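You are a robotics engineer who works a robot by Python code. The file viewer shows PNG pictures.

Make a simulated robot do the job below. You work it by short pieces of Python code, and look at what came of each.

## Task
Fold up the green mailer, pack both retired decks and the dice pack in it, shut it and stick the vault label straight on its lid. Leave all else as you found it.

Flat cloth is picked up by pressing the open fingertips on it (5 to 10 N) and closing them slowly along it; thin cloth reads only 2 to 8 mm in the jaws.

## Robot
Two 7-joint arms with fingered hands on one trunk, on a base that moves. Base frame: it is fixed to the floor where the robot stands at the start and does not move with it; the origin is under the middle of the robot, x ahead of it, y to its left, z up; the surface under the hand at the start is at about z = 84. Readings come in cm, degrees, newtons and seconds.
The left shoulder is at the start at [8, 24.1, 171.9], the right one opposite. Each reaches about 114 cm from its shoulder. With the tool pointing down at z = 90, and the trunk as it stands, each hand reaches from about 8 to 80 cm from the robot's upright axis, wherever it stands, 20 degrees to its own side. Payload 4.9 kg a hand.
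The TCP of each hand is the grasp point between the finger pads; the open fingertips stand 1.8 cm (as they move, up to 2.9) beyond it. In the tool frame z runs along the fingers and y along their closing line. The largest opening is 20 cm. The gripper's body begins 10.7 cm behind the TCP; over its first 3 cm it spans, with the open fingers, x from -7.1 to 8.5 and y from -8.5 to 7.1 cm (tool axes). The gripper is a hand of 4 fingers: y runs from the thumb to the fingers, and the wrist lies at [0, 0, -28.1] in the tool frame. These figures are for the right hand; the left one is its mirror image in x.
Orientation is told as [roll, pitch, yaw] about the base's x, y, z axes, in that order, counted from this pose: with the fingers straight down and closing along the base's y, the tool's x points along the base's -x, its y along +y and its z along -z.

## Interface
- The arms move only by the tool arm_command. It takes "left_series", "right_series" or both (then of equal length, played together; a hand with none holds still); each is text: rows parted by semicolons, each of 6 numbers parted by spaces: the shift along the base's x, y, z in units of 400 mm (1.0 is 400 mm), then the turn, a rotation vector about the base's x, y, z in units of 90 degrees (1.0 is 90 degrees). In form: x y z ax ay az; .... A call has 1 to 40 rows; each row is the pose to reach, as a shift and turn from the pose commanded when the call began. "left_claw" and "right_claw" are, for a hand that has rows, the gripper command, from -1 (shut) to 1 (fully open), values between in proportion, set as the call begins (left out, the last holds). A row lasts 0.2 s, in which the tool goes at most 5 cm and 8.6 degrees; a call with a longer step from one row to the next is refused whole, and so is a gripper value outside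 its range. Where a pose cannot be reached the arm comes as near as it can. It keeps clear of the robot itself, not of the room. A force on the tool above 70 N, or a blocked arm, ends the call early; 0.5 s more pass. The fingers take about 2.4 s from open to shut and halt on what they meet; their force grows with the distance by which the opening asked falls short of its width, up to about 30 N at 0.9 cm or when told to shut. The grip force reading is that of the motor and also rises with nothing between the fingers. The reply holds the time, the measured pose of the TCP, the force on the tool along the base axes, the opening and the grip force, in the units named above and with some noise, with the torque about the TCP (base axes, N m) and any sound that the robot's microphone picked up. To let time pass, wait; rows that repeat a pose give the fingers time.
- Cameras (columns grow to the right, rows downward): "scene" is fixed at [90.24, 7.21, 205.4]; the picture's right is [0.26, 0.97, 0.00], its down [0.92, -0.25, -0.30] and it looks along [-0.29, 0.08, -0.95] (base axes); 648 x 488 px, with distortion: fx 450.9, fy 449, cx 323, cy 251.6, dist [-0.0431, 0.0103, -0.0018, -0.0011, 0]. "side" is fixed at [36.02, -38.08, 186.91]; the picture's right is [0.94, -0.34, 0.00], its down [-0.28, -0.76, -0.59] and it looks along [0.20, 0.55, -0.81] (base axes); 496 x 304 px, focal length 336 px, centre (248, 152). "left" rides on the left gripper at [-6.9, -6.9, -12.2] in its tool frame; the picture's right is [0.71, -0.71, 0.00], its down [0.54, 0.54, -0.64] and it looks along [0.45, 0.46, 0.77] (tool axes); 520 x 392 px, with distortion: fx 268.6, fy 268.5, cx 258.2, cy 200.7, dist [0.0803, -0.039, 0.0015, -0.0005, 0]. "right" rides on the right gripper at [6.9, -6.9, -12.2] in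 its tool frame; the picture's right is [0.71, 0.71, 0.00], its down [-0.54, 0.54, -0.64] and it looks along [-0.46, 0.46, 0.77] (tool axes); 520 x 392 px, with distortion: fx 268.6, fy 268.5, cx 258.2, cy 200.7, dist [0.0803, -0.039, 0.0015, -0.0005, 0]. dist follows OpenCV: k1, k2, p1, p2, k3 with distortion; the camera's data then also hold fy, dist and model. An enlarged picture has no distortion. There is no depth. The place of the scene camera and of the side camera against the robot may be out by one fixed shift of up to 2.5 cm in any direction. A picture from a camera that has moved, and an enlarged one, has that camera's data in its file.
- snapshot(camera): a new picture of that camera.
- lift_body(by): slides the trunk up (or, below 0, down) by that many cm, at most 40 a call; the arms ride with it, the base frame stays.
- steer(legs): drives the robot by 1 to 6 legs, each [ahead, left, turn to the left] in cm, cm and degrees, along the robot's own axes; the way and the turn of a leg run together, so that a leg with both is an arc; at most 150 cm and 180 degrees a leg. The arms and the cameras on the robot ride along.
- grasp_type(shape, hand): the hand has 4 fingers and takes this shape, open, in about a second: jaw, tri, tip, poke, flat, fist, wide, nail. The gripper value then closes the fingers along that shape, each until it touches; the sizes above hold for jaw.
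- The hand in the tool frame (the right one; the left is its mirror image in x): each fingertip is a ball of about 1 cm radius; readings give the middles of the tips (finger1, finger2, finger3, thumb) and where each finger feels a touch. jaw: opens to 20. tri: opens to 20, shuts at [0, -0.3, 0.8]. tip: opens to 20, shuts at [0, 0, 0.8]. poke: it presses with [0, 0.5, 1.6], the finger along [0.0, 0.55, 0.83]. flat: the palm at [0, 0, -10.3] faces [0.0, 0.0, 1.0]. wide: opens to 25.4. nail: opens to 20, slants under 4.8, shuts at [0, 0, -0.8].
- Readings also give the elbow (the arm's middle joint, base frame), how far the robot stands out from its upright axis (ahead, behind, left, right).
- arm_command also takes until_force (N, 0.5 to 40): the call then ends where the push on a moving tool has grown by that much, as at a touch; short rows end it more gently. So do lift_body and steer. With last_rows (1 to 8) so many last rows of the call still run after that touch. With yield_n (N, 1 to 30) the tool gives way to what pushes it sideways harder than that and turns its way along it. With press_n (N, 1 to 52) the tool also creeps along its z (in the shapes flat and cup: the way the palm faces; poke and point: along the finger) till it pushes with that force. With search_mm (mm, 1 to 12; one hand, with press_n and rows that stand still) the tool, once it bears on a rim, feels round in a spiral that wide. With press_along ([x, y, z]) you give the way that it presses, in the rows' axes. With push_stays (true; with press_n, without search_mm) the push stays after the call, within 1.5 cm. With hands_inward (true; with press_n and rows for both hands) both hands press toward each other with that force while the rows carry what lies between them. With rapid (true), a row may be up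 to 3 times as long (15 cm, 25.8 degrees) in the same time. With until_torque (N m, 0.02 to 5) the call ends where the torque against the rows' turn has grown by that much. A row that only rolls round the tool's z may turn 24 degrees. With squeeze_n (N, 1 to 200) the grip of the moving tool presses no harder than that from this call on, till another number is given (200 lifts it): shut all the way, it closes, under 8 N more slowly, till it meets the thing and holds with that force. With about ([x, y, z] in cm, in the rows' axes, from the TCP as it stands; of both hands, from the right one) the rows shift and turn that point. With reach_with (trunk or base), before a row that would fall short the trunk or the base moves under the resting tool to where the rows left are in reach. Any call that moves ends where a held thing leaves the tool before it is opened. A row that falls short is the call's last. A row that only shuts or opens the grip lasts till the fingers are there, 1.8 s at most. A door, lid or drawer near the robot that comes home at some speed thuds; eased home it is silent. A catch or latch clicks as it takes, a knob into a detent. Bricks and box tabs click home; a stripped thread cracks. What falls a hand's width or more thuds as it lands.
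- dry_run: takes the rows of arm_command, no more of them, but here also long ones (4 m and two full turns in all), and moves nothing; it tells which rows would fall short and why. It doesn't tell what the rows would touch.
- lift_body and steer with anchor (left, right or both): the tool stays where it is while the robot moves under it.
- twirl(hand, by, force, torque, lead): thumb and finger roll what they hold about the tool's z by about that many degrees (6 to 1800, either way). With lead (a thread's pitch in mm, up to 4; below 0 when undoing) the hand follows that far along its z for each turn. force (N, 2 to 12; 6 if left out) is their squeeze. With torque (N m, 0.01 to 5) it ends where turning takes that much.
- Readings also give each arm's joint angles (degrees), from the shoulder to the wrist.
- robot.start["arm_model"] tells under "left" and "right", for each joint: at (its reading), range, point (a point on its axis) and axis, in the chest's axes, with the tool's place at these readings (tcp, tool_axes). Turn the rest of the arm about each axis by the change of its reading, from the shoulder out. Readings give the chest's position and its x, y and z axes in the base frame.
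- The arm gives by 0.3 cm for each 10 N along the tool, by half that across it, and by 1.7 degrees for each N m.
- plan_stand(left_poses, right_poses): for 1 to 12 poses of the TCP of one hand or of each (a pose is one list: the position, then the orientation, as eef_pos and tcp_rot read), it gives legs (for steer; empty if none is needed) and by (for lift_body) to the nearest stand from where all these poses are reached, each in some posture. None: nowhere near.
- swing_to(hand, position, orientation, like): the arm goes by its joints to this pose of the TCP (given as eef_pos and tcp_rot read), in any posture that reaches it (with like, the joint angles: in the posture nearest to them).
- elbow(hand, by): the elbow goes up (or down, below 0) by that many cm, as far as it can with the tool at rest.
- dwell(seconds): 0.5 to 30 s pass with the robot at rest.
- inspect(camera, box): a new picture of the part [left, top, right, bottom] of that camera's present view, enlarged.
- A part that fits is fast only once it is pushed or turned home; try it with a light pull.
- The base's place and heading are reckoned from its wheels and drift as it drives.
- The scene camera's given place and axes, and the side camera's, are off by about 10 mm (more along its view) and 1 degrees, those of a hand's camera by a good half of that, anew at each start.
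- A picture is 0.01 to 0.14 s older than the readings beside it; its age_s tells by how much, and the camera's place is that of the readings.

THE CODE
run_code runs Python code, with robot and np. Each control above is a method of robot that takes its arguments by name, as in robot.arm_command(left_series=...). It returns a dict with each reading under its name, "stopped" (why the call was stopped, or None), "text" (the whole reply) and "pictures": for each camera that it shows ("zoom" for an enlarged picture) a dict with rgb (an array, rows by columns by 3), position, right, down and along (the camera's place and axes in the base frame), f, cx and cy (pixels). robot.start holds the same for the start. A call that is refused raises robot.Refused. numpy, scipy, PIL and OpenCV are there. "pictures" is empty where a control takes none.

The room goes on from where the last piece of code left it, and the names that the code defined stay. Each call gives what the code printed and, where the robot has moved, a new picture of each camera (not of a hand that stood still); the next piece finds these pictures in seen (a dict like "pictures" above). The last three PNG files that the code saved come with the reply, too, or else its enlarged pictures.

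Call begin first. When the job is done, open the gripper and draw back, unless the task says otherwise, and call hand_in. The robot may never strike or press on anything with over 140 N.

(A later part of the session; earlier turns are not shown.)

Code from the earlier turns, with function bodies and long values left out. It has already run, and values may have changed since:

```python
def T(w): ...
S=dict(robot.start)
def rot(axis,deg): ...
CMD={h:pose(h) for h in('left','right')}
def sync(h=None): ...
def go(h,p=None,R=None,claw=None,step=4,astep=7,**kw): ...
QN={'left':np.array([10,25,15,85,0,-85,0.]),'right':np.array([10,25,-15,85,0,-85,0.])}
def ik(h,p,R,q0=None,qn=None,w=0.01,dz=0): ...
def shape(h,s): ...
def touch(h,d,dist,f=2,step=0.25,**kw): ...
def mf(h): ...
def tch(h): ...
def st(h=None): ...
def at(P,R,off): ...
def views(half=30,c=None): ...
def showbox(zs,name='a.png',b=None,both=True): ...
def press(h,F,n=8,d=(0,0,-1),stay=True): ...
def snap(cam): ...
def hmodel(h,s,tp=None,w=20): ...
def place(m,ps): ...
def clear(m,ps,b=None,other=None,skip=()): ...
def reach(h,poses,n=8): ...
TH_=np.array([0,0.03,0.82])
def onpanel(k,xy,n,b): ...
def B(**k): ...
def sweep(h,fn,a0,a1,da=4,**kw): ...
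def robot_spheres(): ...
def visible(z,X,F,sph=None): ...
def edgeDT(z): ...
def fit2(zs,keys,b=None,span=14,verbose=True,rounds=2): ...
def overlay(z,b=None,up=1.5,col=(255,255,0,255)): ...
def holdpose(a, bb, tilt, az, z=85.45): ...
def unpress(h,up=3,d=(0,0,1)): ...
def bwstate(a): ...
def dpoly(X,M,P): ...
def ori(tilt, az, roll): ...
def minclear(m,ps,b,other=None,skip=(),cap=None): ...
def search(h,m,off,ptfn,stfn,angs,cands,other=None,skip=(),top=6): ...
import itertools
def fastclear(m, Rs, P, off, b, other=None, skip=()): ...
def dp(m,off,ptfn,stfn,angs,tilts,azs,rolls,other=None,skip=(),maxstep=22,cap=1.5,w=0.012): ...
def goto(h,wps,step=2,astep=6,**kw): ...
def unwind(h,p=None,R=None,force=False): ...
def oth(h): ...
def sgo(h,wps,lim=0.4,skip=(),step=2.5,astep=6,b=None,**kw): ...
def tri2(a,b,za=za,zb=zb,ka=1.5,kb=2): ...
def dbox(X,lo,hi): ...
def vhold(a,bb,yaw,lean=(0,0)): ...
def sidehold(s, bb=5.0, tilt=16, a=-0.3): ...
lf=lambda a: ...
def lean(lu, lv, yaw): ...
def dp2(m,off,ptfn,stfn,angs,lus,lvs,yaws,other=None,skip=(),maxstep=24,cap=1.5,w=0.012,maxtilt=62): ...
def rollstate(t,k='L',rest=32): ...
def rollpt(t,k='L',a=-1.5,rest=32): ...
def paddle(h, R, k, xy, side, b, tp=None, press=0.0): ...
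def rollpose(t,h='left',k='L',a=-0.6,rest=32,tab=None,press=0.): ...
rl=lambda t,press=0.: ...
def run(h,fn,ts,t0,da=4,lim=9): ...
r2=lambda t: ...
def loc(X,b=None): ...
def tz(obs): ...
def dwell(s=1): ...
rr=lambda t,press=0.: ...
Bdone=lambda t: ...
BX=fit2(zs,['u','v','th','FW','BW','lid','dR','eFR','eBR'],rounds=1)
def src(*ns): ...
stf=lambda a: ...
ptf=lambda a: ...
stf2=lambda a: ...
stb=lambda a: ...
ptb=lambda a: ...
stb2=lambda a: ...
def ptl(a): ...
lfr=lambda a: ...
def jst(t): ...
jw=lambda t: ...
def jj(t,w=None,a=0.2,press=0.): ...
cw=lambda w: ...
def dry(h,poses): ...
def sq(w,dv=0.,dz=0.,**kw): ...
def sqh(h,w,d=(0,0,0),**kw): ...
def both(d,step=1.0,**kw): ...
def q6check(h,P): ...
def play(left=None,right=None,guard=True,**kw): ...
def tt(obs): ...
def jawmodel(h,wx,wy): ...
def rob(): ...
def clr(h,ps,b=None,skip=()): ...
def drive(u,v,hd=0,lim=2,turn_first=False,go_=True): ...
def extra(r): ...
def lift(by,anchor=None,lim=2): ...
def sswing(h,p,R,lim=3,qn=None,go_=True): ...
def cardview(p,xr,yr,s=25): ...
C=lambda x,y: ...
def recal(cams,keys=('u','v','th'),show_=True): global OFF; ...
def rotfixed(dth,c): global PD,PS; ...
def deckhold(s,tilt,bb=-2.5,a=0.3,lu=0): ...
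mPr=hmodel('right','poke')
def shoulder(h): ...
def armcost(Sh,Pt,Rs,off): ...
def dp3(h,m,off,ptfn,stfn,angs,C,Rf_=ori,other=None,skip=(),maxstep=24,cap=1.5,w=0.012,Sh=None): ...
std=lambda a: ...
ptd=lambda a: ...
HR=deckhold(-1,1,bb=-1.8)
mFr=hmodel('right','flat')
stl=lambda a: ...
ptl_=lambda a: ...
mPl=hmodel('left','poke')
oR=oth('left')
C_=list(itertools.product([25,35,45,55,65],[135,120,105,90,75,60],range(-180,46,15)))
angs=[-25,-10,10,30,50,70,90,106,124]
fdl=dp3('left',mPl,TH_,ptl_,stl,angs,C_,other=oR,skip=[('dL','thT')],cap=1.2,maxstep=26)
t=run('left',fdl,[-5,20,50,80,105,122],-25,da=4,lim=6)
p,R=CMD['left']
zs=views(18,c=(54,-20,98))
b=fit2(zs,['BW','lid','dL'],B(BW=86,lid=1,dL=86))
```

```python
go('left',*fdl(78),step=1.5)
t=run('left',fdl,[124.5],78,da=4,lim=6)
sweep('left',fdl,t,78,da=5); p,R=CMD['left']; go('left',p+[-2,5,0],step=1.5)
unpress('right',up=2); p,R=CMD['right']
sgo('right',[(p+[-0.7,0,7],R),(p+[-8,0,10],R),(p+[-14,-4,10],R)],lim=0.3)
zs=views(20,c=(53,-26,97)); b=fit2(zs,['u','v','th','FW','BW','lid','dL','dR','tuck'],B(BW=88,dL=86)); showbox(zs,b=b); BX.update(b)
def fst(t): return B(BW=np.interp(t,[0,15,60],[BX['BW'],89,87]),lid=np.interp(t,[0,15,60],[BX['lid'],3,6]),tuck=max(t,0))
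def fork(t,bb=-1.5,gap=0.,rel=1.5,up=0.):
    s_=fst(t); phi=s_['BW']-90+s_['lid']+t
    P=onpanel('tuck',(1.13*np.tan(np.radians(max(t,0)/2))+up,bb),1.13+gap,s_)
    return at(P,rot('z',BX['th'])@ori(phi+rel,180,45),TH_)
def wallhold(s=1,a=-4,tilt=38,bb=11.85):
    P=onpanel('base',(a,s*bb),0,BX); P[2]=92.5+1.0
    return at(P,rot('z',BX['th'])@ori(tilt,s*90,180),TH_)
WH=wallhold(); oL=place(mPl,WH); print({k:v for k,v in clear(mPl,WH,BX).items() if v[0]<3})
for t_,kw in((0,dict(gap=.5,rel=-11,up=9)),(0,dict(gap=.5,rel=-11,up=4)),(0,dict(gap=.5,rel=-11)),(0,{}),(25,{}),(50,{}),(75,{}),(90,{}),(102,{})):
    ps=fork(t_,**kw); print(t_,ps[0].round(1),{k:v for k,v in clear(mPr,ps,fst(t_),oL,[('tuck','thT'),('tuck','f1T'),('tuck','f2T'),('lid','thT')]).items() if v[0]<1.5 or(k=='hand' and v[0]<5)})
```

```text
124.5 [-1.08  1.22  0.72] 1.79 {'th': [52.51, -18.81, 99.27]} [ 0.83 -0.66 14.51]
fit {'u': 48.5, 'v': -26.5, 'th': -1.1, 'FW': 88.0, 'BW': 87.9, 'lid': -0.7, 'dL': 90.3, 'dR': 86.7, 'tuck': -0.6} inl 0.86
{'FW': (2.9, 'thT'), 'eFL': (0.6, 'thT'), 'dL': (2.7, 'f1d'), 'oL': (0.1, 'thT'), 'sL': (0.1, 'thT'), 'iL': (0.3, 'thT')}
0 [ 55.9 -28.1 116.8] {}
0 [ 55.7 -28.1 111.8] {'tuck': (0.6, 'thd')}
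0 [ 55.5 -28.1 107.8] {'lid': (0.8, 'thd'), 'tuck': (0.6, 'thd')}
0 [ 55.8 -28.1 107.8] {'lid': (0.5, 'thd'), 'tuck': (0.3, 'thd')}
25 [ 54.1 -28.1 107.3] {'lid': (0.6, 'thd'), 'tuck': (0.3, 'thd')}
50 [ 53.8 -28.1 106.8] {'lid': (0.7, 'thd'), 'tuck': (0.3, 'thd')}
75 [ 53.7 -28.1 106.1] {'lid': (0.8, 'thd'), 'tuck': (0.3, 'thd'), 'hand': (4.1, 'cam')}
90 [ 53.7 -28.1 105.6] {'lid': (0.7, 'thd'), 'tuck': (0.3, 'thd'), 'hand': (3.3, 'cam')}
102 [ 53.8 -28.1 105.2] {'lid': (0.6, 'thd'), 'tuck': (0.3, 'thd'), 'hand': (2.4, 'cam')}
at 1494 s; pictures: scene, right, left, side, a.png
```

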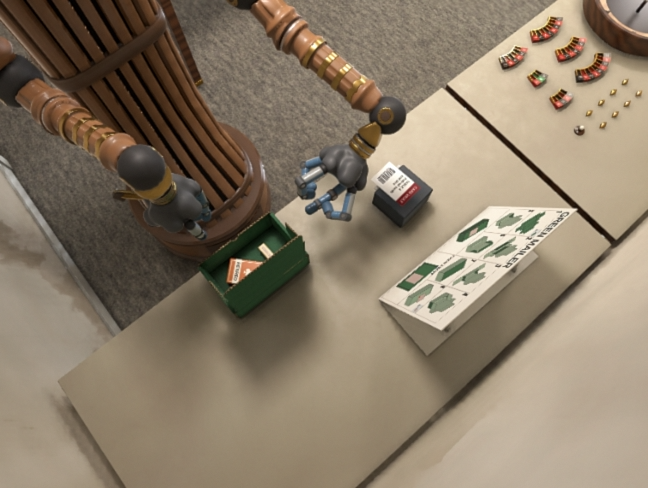

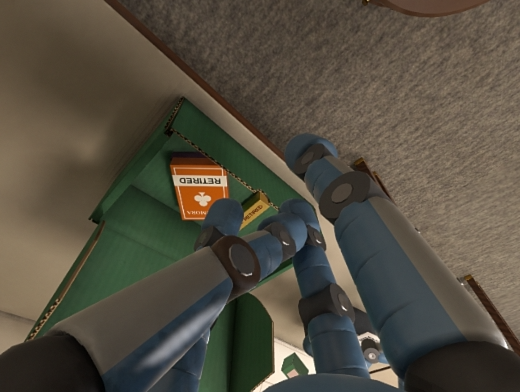

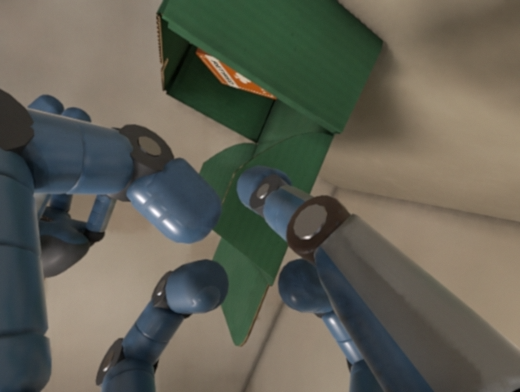

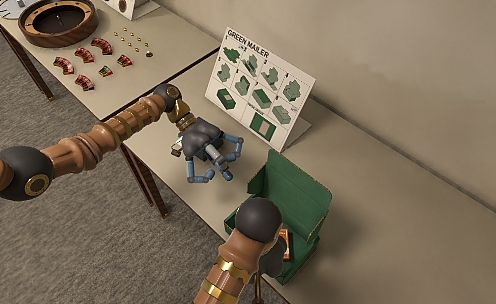

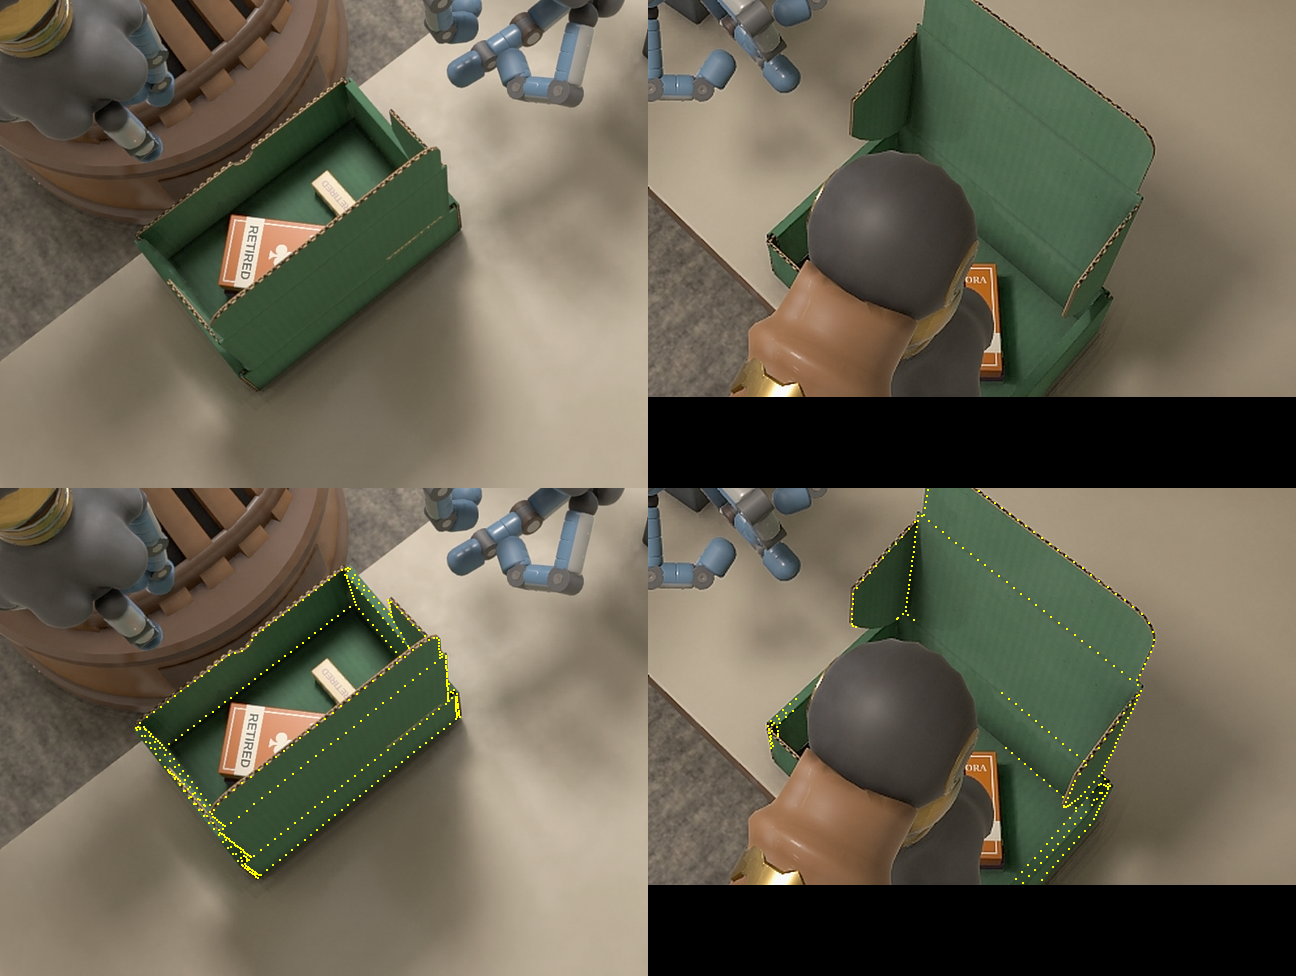

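```python
def standtest(h,poses,u,v,cz):
    c=rob(); dz=cz-S['chest position'][2]; q=np.r_[QN[h][:6],-60.]; out=[]
    for p,R in poses:
        q,e=ik(h,p-[u-c[0],v-c[1],0],R,q0=q,qn=np.r_[QN[h][:4],q[4:]],dz=dz); out.append((round(float(e),1),)+tuple(int(q[i]) for i in(0,1,3,5,6)))
    print(h,(u,v,cz),out)
PF=[fork(0,gap=.5,rel=-11),fork(25),fork(50),fork(75),fork(102)]
for u,v,cz in((-18.6,-19,170),(-18.6,-19,173),(-14,-19,174),(-17,-28,171),(-14,-30,173)):
    standtest('right',PF,u,v,cz); standtest('left',[WH],u,v,cz)
print(S['trunk travel left (down, up)'],rob())
```

```text
right (-18.6, -19, 170) [(0.0, -3, 42, 48, -102, 63), (0.0, 2, 10, 92, -76, 66), (0.0, 59, 26, 94, -56, 111), (0.0, 53, 30, 80, -58, 155), (6.5, 43, 24, 64, -71, 170)]
left (-18.6, -19, 170) [(0.0, -6, 15, 63, -81, 82)]
right (-18.6, -19, 173) [(0.0, -4, 43, 42, -97, 62), (0.0, 2, 10, 89, -72, 67), (0.0, 59, 24, 90, -52, 113), (0.0, 52, 26, 74, -54, 158), (8.2, 41, 23, 61, -70, 170)]
left (-18.6, -19, 173) [(0.0, -7, 17, 56, -78, 79)]
right (-14, -19, 174) [(0.0, -2, 34, 56, -102, 64), (0.0, 3, 4, 94, -72, 66), (0.0, 2, -7, 94, -38, 79), (0.0, -2, -8, 77, -24, 160), (8.7, -105, -14, 68, -61, 170)]
left (-14, -19, 174) [(0.0, -6, 10, 64, -78, 80)]
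right (-17, -28, 171) [(0.0, -11, 44, 43, -98, 70), (0.0, -3, 13, 88, -76, 78), (0.0, -3, 1, 89, -48, 92), (0.0, -4, 0, 74, -35, 147), (6.0, 22, 21, 56, -74, 170)]
left (-17, -28, 171) [(0.0, 0, 14, 64, -87, 74)]
right (-14, -30, 173) [(0.0, -11, 40, 47, -98, 73), (0.0, -4, 11, 88, -75, 81), (0.0, -5, 0, 88, -48, 98), (0.0, -7, 0, 72, -39, 151), (6.5, 18, 19, 54, -77, 170)]
left (-14, -30, 173) [(0.0, 1, 11, 65, -87, 71)]
[-70.6, 13.4] [-18.59 -19.06   0.3 ]
at 1494 s; pictures: none, as the robot has not moved
```

```python
for u,v,cz in((-18,6,171),(-16,12,172),(-14,18,172),(-12,22,173)):
    standtest('right',PF,u,v,cz); standtest('left',[WH],u,v,cz)
```

```text
right (-18, 6, 171) [(0.0, 13, 39, 51, -104, 41), (0.0, 18, 7, 94, -73, 36), (0.0, 19, -4, 96, -39, 24), (0.0, 23, -7, 82, -15, -64), (0.0, 10, 6, 43, -58, -122)]
left (-18, 6, 171) [(0.0, -27, 25, 46, -61, 98)]
right (-16, 12, 172) [(0.0, 18, 37, 53, -103, 35), (0.0, 22, 6, 94, -73, 28), (0.0, 23, -4, 95, -40, 12), (0.0, 26, -6, 80, -23, -62), (0.0, 24, 7, 39, -62, -116)]
left (-16, 12, 172) [(0.0, -33, 29, 39, -55, 100)]
right (-14, 18, 172) [(0.0, 22, 36, 54, -104, 30), (0.0, 25, 7, 93, -74, 20), (0.0, 27, -3, 93, -45, 1), (0.0, 29, -5, 78, -31, -59), (0.0, 31, 10, 36, -67, -109)]
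left (-14, 18, 172) [(0.0, -39, 33, 31, -49, 101)]
right (-12, 22, 173) [(0.0, 25, 36, 54, -102, 26), (0.0, 28, 7, 92, -74, 14), (0.0, 30, -2, 91, -47, -5), (0.0, 32, -3, 75, -38, -61), (0.0, 38, 14, 27, -73, -108)]
left (-12, 22, 173) [(0.1, -43, 41, 14, -41, 95)]
at 1494 s; pictures: none, as the robot has not moved
```

```python
lift(12.5)
drive(-16,10,0)
shape('right','poke'); sync()
sswing('left',WH[0]+[-3,12,16],WH[1],qn=np.array([-30,25,0,50,30,-60,100.]))
p,R=fork(0,gap=.5,rel=-11,up=10.5)
sswing('right',p+[-10,-6,1],R,qn=np.array([18,30,0,60,0,-100,35.]))
recal(['left','right']); st()
```

```text
chest 181.37 []
drive clearance (9.8, 'dL', 'thT', 'left') [[2.7, 29.0, 0.0], [0.0, 0.0, -0.3]]
at [-15.92   9.81   0.1 ] []
swing left [-24.  11.   5.  77.  36. -77. 103.] err 0.01 clear (-4.5, 'hand', 'palm') elbow v 29
Traceback (most recent call last):
  File "code172", line 4, in <module>
    sswing('left',WH[0]+[-3,12,16],WH[1],qn=np.array([-30,25,0,50,30,-60,100.]))
    ~~~~~~^^^^^^^^^^^^^^^^^^^^^^^^^^^^^^^^^^^^^^^^^^^^^^^^^^^^^^^^^^^^^^^^^^^^^^
  File "code141", line 39, in sswing
    if e>0.5 or min(w)[0]<lim or min(ev)<-72: raise Halt('swing not ok')
                                              ^^^^^^^^^^^^^^^^^^^^^^^^^^
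Halt: swing not ok
at 1500 s; pictures: scene, right, left, side
```

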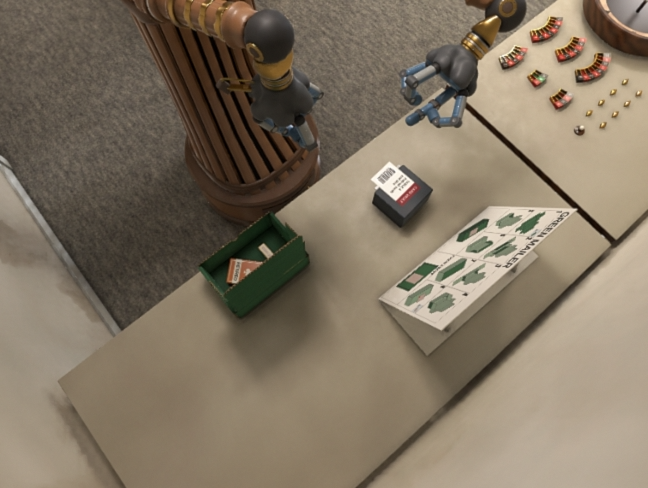

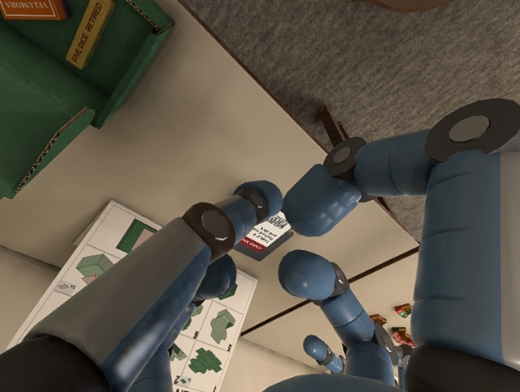

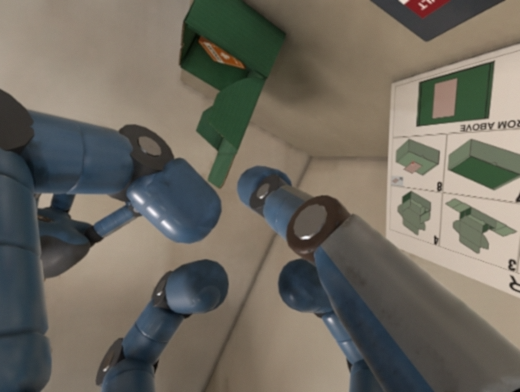

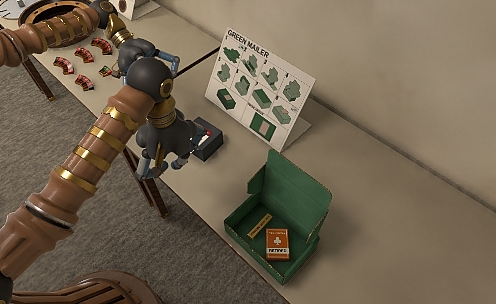

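```python
p,R=fork(0,gap=.5,rel=-11,up=10.5)
sswing('right',p+[-12,-6,1],R,qn=np.array([18,30,0,60,0,-100,35.]))
sswing('left',WH[0]+[-3,12,16],WH[1],qn=np.array([-30,25,0,50,30,-60,100.]))
recal(['left','right']); st()
```

```text
swing right [   1.   24.   25.   80.  -17. -114.   17.] err 0.27 clear (7.5, 'tuck', 'f2m') elbow v -16
[]
R p [ 44.17 -34.19 119.32] rpy [ -10.    -9.9 -135.1] F [-0.01  0.22  0.9 ] w 0.0 gf 0.1 elb [ 13. -16. 142.] q [   1   23   25   82  -16 -115   17] 
swing left [-24.  10.   5.  78.  36. -77. 104.] err 0.01 clear (14.100000000000001, 'disp', 'f3m') elbow v 29
[]
L p [ 41.72  -2.11 110.22] rpy [-37.9  -0.1  -1. ] F [-0.35 -0.28  0.6 ] w 0.01 gf 0.1 elb [  3.  29. 138.] q [-26  10   7  79  36 -77 104] 
fit {'u': 48.5, 'v': -26.5, 'th': -1.3} inl 0.89
fit {'u': 48.5, 'v': -27.2, 'th': -1.3} inl 0.24
drift [-0.03 -0.66  0.  ] total [-0.06 -1.46  0.  ]
L p [ 41.72  -2.11 110.22] rpy [-37.9  -0.1  -1. ] F [-0.35 -0.28  0.6 ] w 0.01 gf 0.1 elb [  3.  29. 138.] q [-26  10   7  79  36 -77 104] 
R p [ 44.04 -34.31 119.25] rpy [ -10.    -9.9 -135.1] F [ 0.14 -0.18  0.1 ] w 0.0 gf 0.1 elb [ 13. -16. 142.] q [   1   23   25   82  -16 -115   17]
at 1511 s; pictures: scene, right, left, side, a.png
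```

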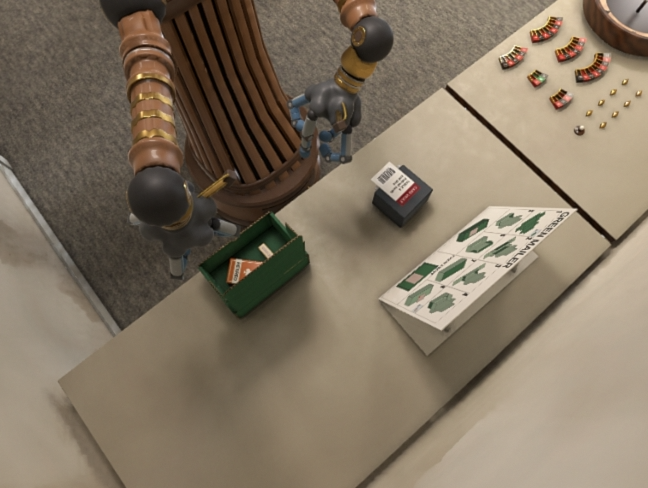

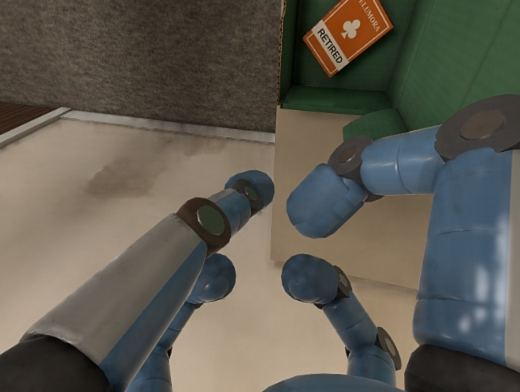

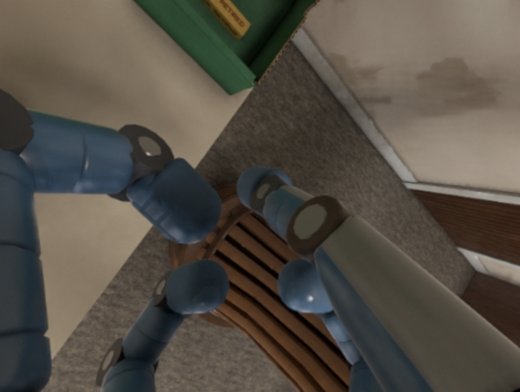

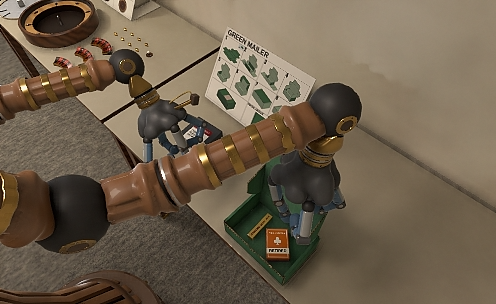

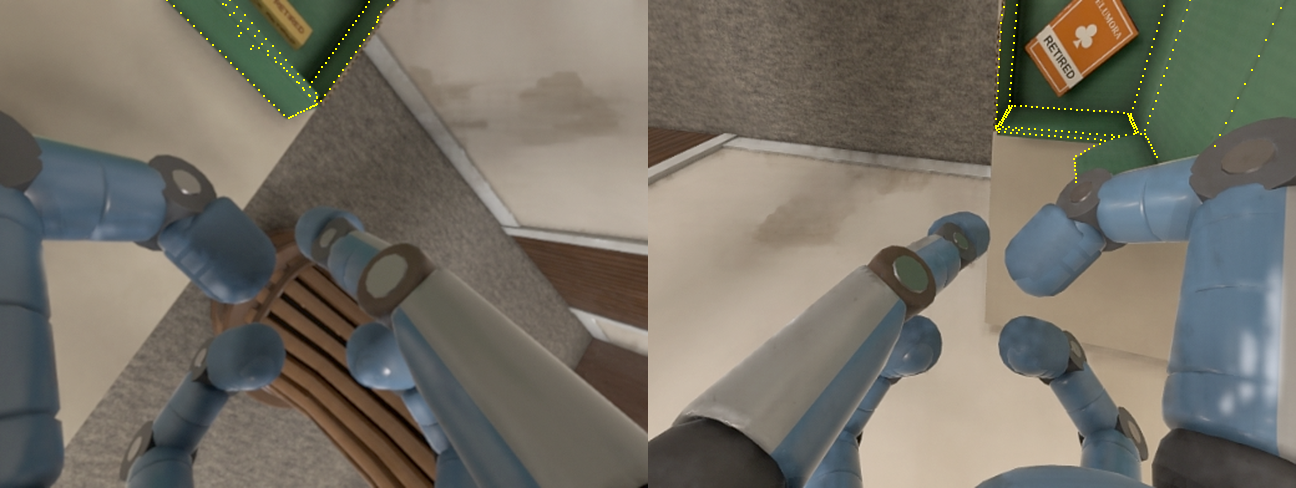

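```python
WH=wallhold()
p,R=fork(0,gap=.5,rel=-11,up=10.5)
sgo('right',[(p,R)],step=2); st('right')
R_=snap('right'); b=fit2([R_],['u','BW','lid']); showbox([R_],b=BX)
```

```text
R p [ 55.89 -28.84 118.24] rpy [  -9.8   -9.5 -135.7] F [-0.32  0.26 -0.2 ] w 0.0 gf 0.0 elb [ 23. -16. 148.] q [   0   37   23   57  -18 -105   26] 
fit {'u': 48.6, 'BW': 90.2, 'lid': -3.9} inl 0.47
at 1514 s; pictures: scene, right, side, a.png
```

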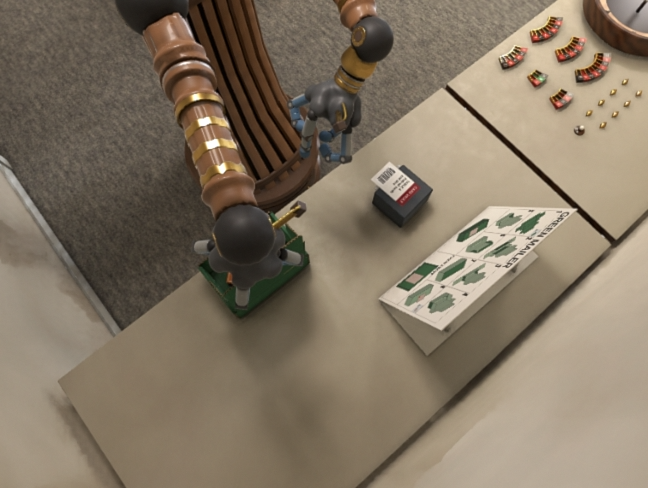

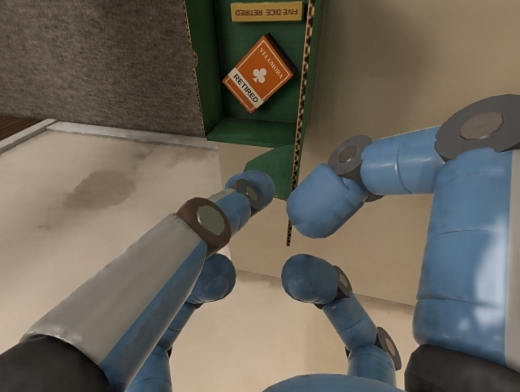

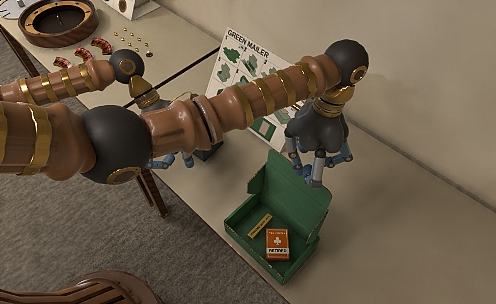

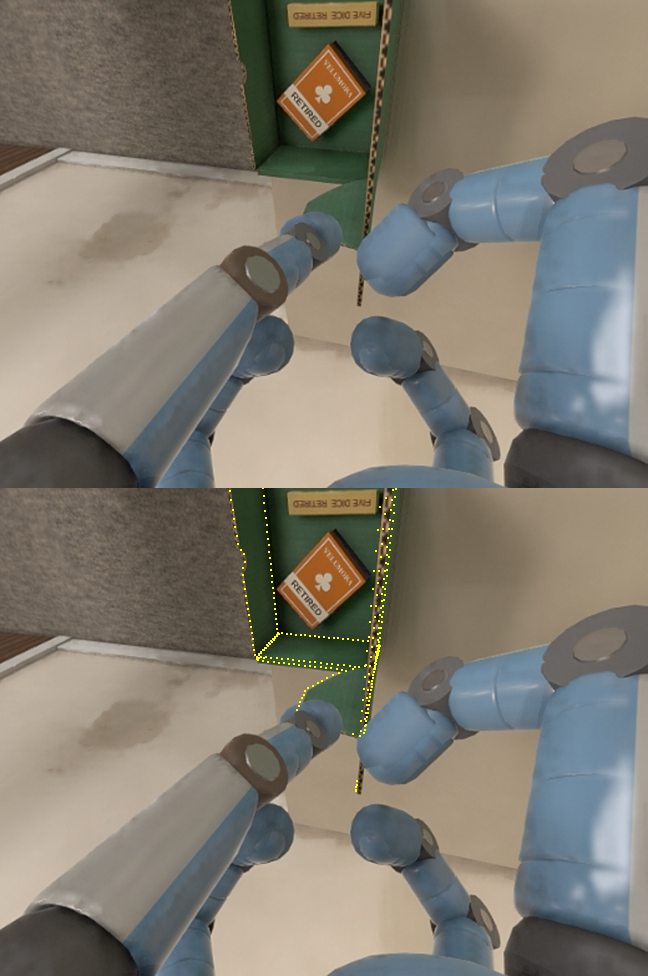

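```python
BX['lid']-=0.6
for up in(7,3.7,0.4):
    p,R=fork(0,gap=.45,rel=-11,up=up); c=CMD['right'][0]
    go('right',np.r_[p[:2],c[2]],R,step=1); lift(p[2]-c[2],lim=-1); dwell(.5); print(up,mf('right').round(1),tch('right'))
p,R=WH
sgo('left',[(p+[0,3,4],R),(p+[0,0,1.2],R)],lim=0.3,step=1.5)
touch('left',(0,0,-1),2.0,f=2.5,step=0.2,quiet=True); dwell(.5); st('left')
press('left',15); dwell(.6); st()
print(dry('right',[fork(0,gap=.45,rel=-11)]+[fork(t) for t in np.linspace(0,102,20)]))
zs=views(20,c=(52,-24,97)); b=fit2(zs,['u','v','th','BW','lid','oL']); showbox(zs,b=b)
```

```text
chest 177.9 []
7 [0.2 0.1 0.1] None
chest 174.73 []
3.7 [-0.2  0.1 -0.1] None
chest 171.15 []
0.4 [-0.  -0.  -0.3] None
L p [ 44.8  -14.64  93.91] rpy [-37.9   0.1  -1.1] F [ 0.07 -0.29  1.19] w 0.01 gf 0.0 elb [ 12.  22. 132.] q [-32  25   1  47  38 -58 102] {'th': [44.78, -15.18, 92.51]}
L p [ 44.78 -14.68  93.71] rpy [-38.1   0.1  -1.1] F [-2.6   0.35 16.28] w 0.01 gf 0.0 elb [ 12.  22. 133.] q [-31  26   2  46  39 -58 101] {'th': [44.71, -15.35, 92.38]}
R p [ 55.67 -28.66 108.04] rpy [ -10.3  -10.4 -135.4] F [-0.45  0.03  0.15] w 0.0 gf 0.0 elb [ 23. -16. 138.] q [   0   38   24   56  -20 -105   26] 
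True
fit {'u': 48.4, 'v': -27.2, 'th': -1.2, 'BW': 87.4, 'lid': -0.1, 'oL': 89.2} inl 0.82
at 1528 s; pictures: scene, right, left, side, a.png
```

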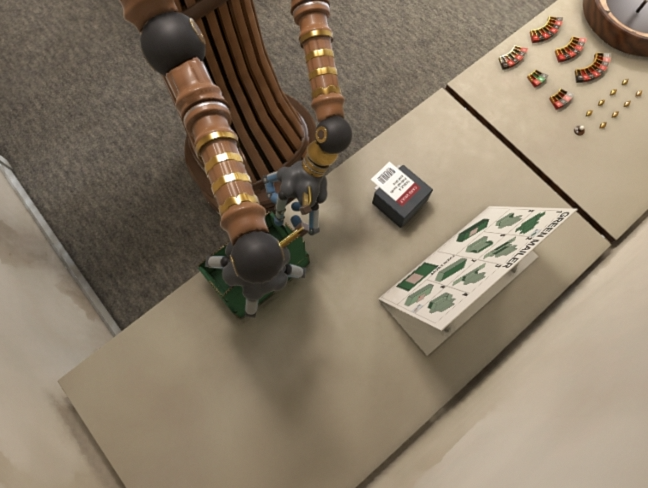

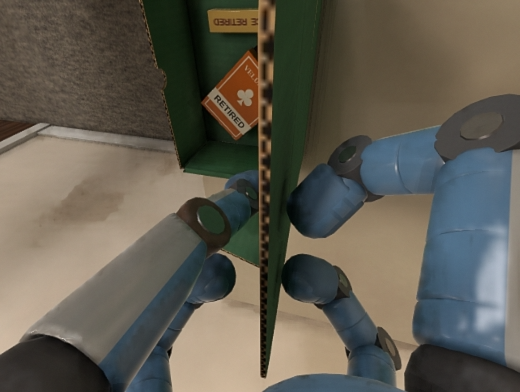

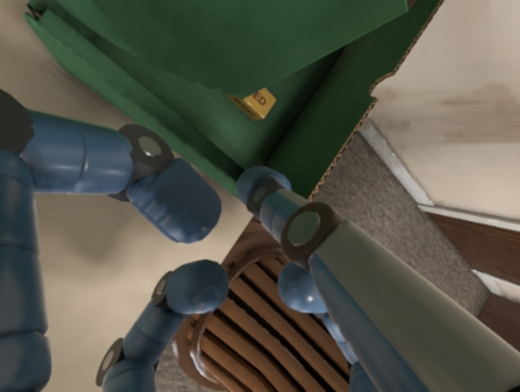

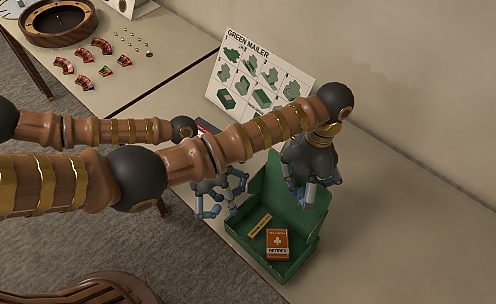

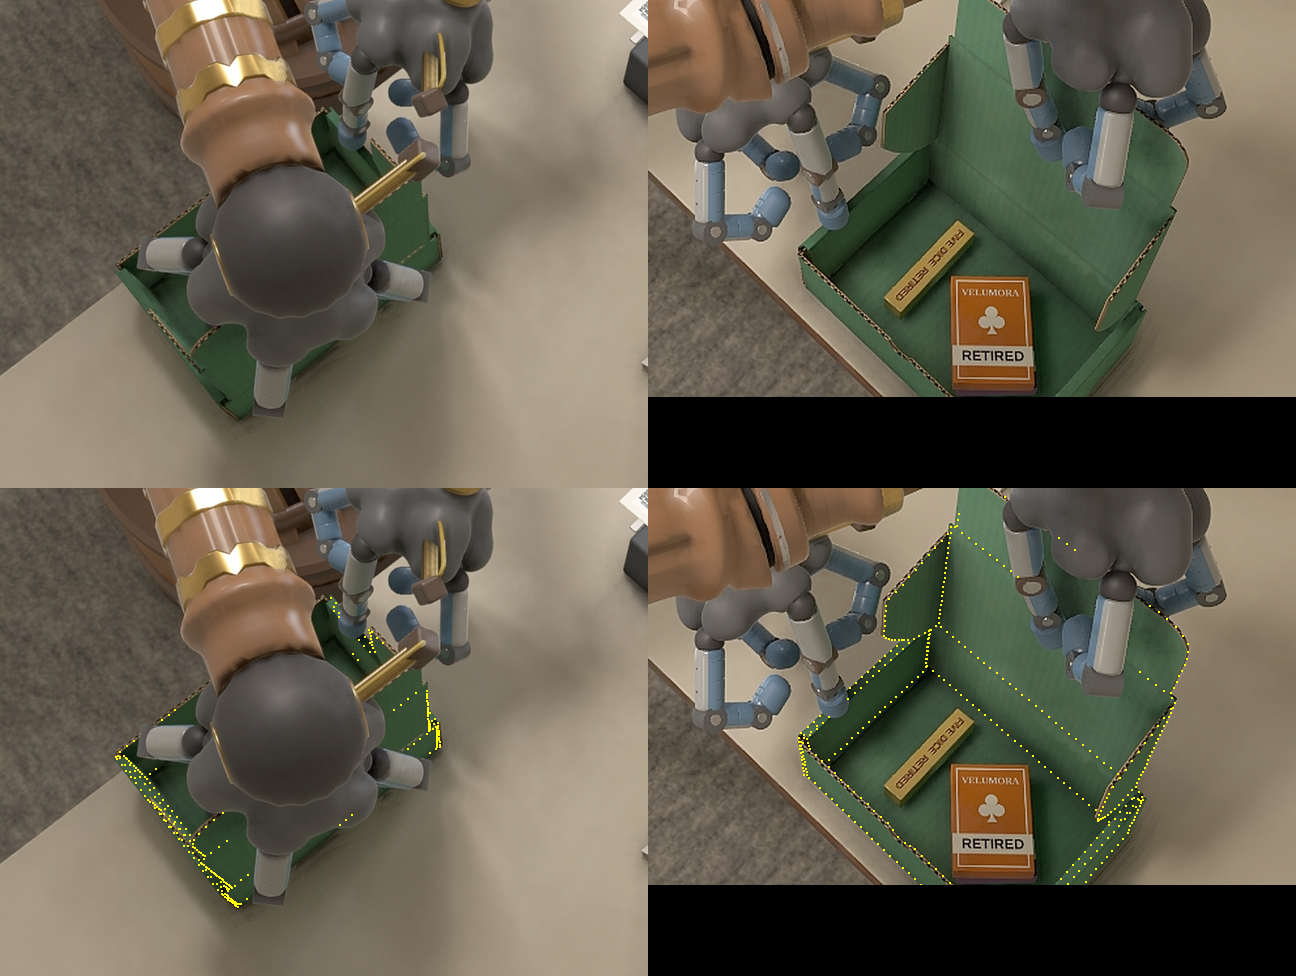

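```python
go('right',*fork(0),step=0.5,astep=4)
t=0
for t1 in(15,30,45,60):
    t=run('right',fork,[t1],t,da=4,lim=7); print('   q',np.round(S['right_joint angles']).astype(int),T(S['right_elbow']).round())
    if abs(S['right_joint angles'][0])>75: break
zs=views(20,c=(52,-26,99)); R_=snap('right'); b=fit2(zs+[R_],['BW','lid','tuck'],fst(t)); showbox(zs,b=b)
```

```text
15 [-0.82 -1.24  1.35] 2.01 {'f1': [54.06, -26.84, 111.33], 'f2': [54.01, -30.96, 111.37], 'th': [54.91, -28.81, 106.88]} [-1.73  0.5  15.28]
   q [ -9  14  29  92  -1 -86  26] [  6. -15. 129.]
30 [-1.83  1.15  0.5 ] 2.22 {'f1': [53.1, -26.42, 110.86], 'f2': [53.0, -30.76, 110.78], 'th': [55.06, -28.14, 106.13]} [-1.47 -0.06 15.02]
   q [-10   4  29  98   8 -70  26] [ -1. -15. 127.]
45 [-1.48  0.73 -0.34] 1.69 {'f1': [51.72, -26.65, 110.31], 'f2': [51.64, -30.83, 110.19], 'th': [55.2, -28.31, 106.25]} [-1.58  0.14 15.25]
   q [-11  -5  28  99  18 -48  24] [ -7. -16. 126.]
60 [-0.98  0.84  2.44] 2.76 {'f1': [51.07, -26.37, 109.38], 'f2': [50.99, -30.66, 109.32], 'th': [55.43, -28.37, 106.46]} [-1.59  0.18 15.05]
   q [-14 -10  29  94  36 -25  10] [-11. -17. 127.]
fit {'BW': 88.1, 'lid': 5.3, 'tuck': 59.9} inl 0.57
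at 1538 s; pictures: scene, right, side, a.png
```

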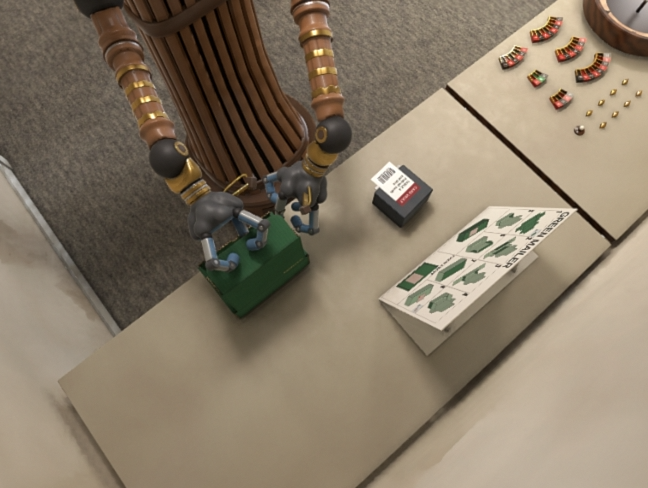

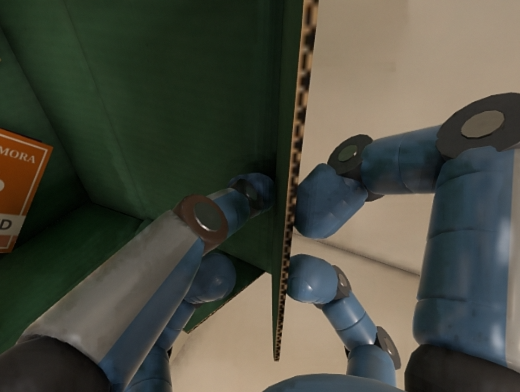

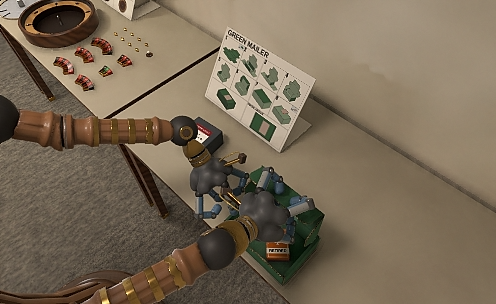

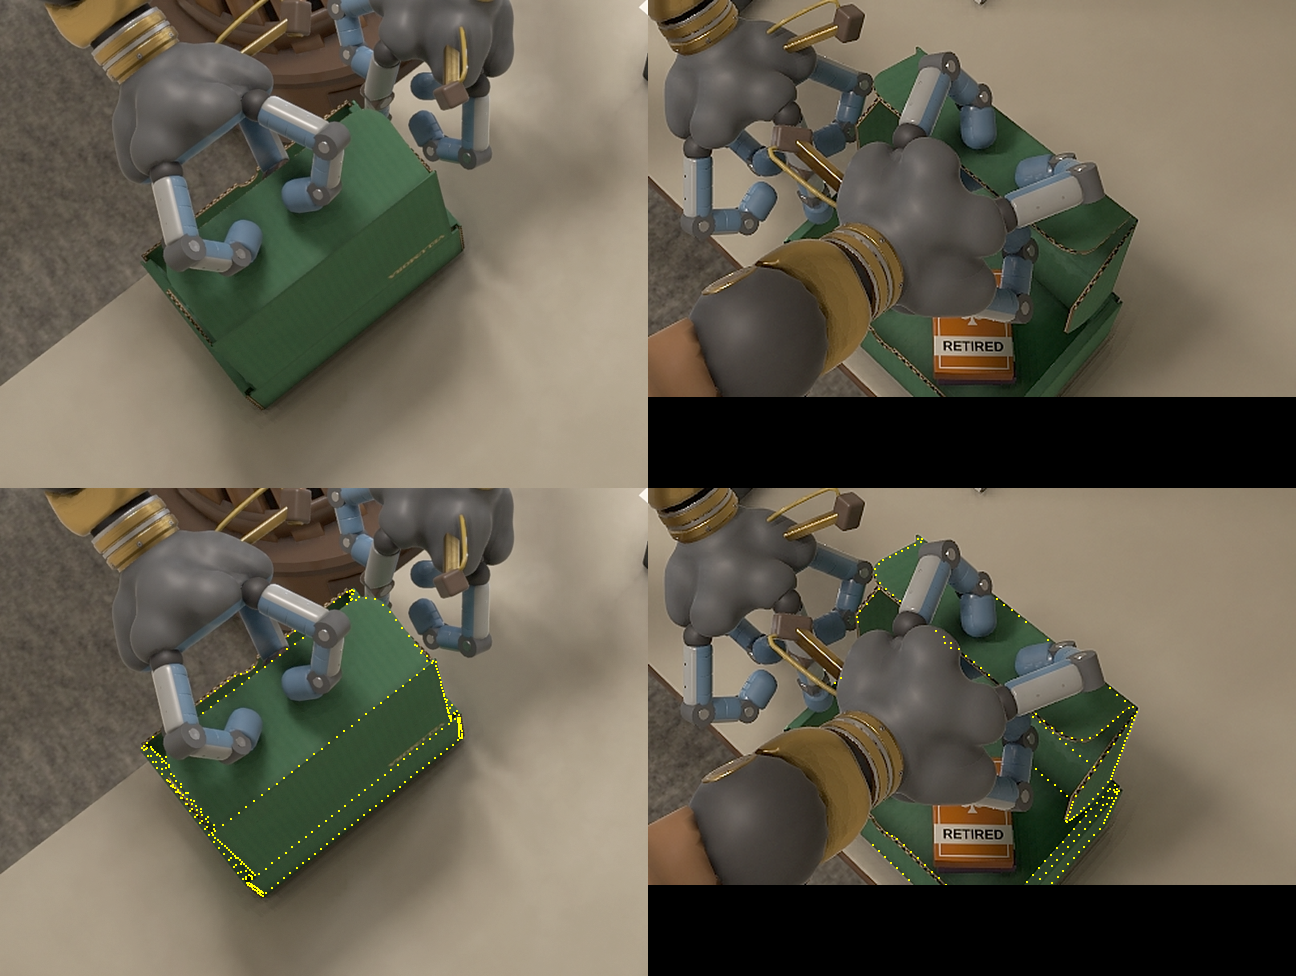

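```python
for t1 in(70,80,90,98):
    t=run('right',fork,[t1],t,da=2.5,lim=7); print('   q',np.round(S['right_joint angles']).astype(int),T(S['right_elbow']).round())
    if abs(S['right_joint angles'][0])>75 or np.linalg.norm(mf('right'))>7: break
zs=views(20,c=(52,-26,99)); R_=snap('right'); b=fit2(zs+[R_],['BW','lid','tuck'],fst(t)); showbox(zs,b=b)
```

```text
70 [-1.9   0.26  4.7 ] 5.08 {'f1': [50.58, -26.67, 108.47], 'f2': [50.6, -30.84, 108.6], 'th': [55.62, -28.34, 106.23]} [-1.44  0.57 14.73]
   q [-35 -14  43  87  80  -9 -27] [-12. -21. 127.]
80 [-0.99  0.17  2.45] 2.65 {'f1': [50.19, -26.68, 107.84], 'f2': [50.15, -30.74, 107.73], 'th': [55.46, -28.36, 106.38]} [-1.53 -0.01 14.78]
   q [-10  -9  27  78 133 -21 -87] [-10. -17. 127.]
90 [-1.54  0.18  3.2 ] 3.56 {'f1': [50.0, -26.55, 106.71], 'f2': [49.88, -30.8, 106.86], 'th': [55.55, -29.0, 105.52]} [-1.38  0.42 14.67]
   q [  -3   -4   23   67  149  -37 -106] [ -8. -16. 126.]
98 [-1.28  0.18  3.54] 3.77 {'f1': [50.16, -26.68, 106.06], 'f2': [49.97, -30.7, 106.08], 'th': [55.71, -29.17, 105.61]} [-0.95  0.72 13.7 ]
   q [  -1    1   24   54  152  -52 -112] [ -3. -16. 127.]
fit {'BW': 88.5, 'lid': 3.7, 'tuck': 98.5} inl 0.58
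at 1545 s; pictures: scene, right, side, a.png
```

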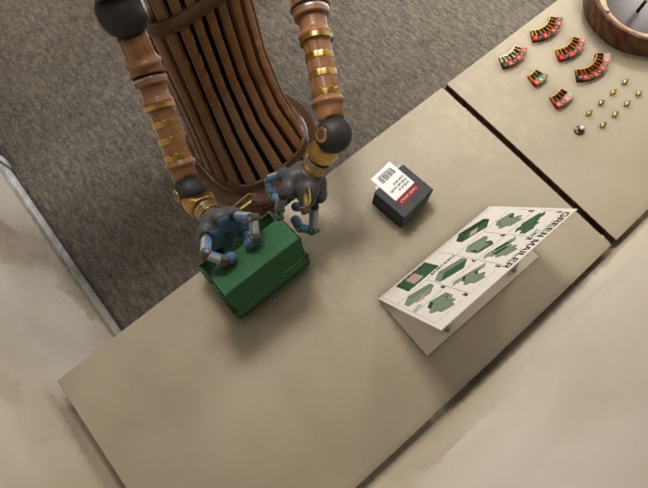

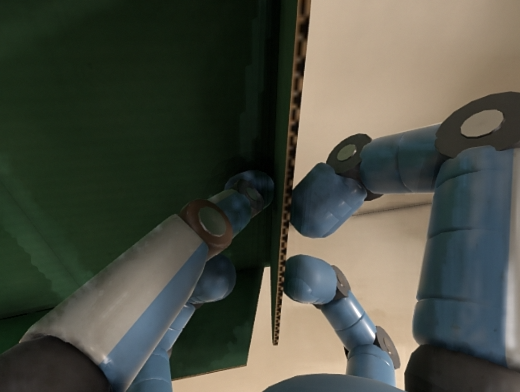

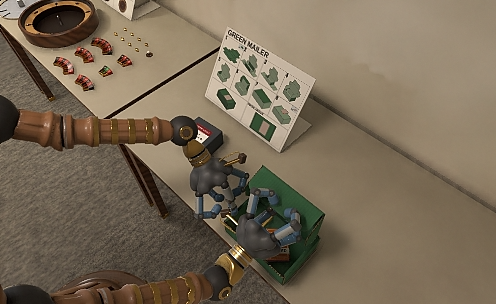

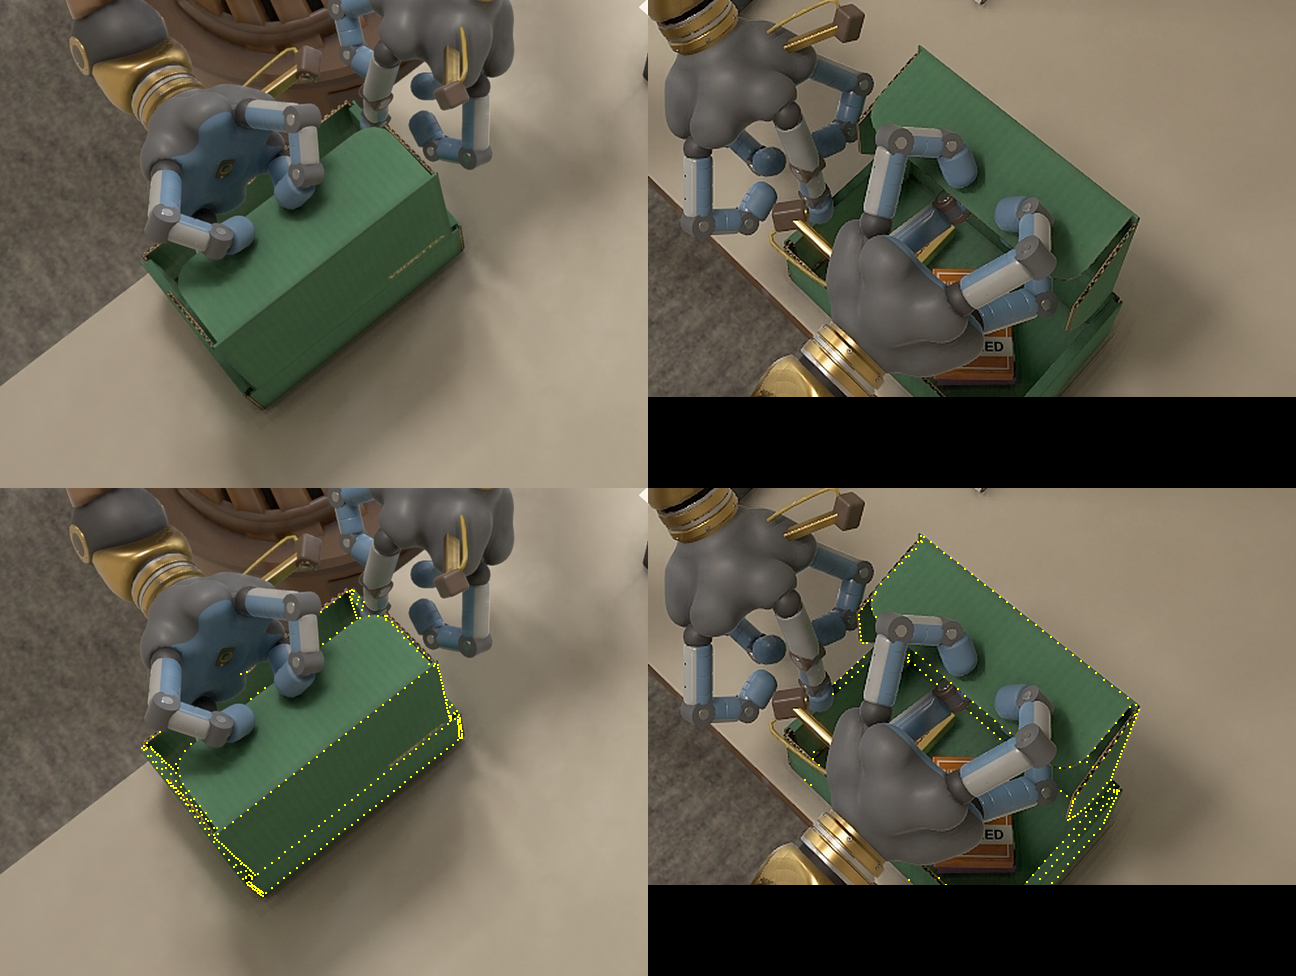

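```python
sweep('right',fork,98,56,da=2.5); dwell(.6); print(mf('right'),tch('right'),np.round(S['right_joint angles']))
zs=views(20,c=(52,-26,99)); R_=snap('right'); b=fit2(zs+[R_],['BW','lid','tuck'],B(BW=88,lid=3,tuck=64))
def forkb(b_,gap,up,rel):
    phi=b_['BW']-90+b_['lid']+b_['tuck']
    return at(onpanel('tuck',(up,-1.5),1.13+gap,b_),rot('z',BX['th'])@ori(phi+rel,180,45),TH_)
b_=dict(b); b_['lid']-=2
go('right',*forkb(b_,0.4,2.0,-10),step=0.5,astep=3); dwell(.6); print(mf('right'),tch('right'))
zs=views(20,c=(52,-26,99)); R_=snap('right'); b=fit2(zs+[R_],['BW','lid','tuck'],b_)
go('right',*forkb(b,0.5,11,-10),step=1.2); dwell(.5); st('right')
zs=views(20,c=(52,-26,99)); b=fit2(zs,['u','v','th','BW','lid','tuck','dL','dR','FW'],b); showbox(zs,b=b)
```

```text
[ 0.2  -0.4   0.01] None [-15.  -9.  31.  95.  30. -30.  16.]
fit {'BW': 85.0, 'lid': 7.4, 'tuck': 62.9} inl 0.57
[ 0.11  0.33 -0.17] None
fit {'BW': 85.0, 'lid': 7.4, 'tuck': 62.6} inl 0.58
R p [ 44.63 -28.65 110.56] rpy [  45.1   35.3 -121.3] F [-0.02 -0.1   0.31] w 0.0 gf 0.1 elb [-19. -18. 128.] q [-12 -20  26 112  22 -40  28] 
fit {'u': 48.5, 'v': -27.2, 'th': -1.2, 'BW': 87.4, 'lid': 3.8, 'tuck': 66.7, 'dL': 87.4, 'dR': 86.2, 'FW': 87.8} inl 0.83
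at 1555 s; pictures: scene, right, side, a.png
```

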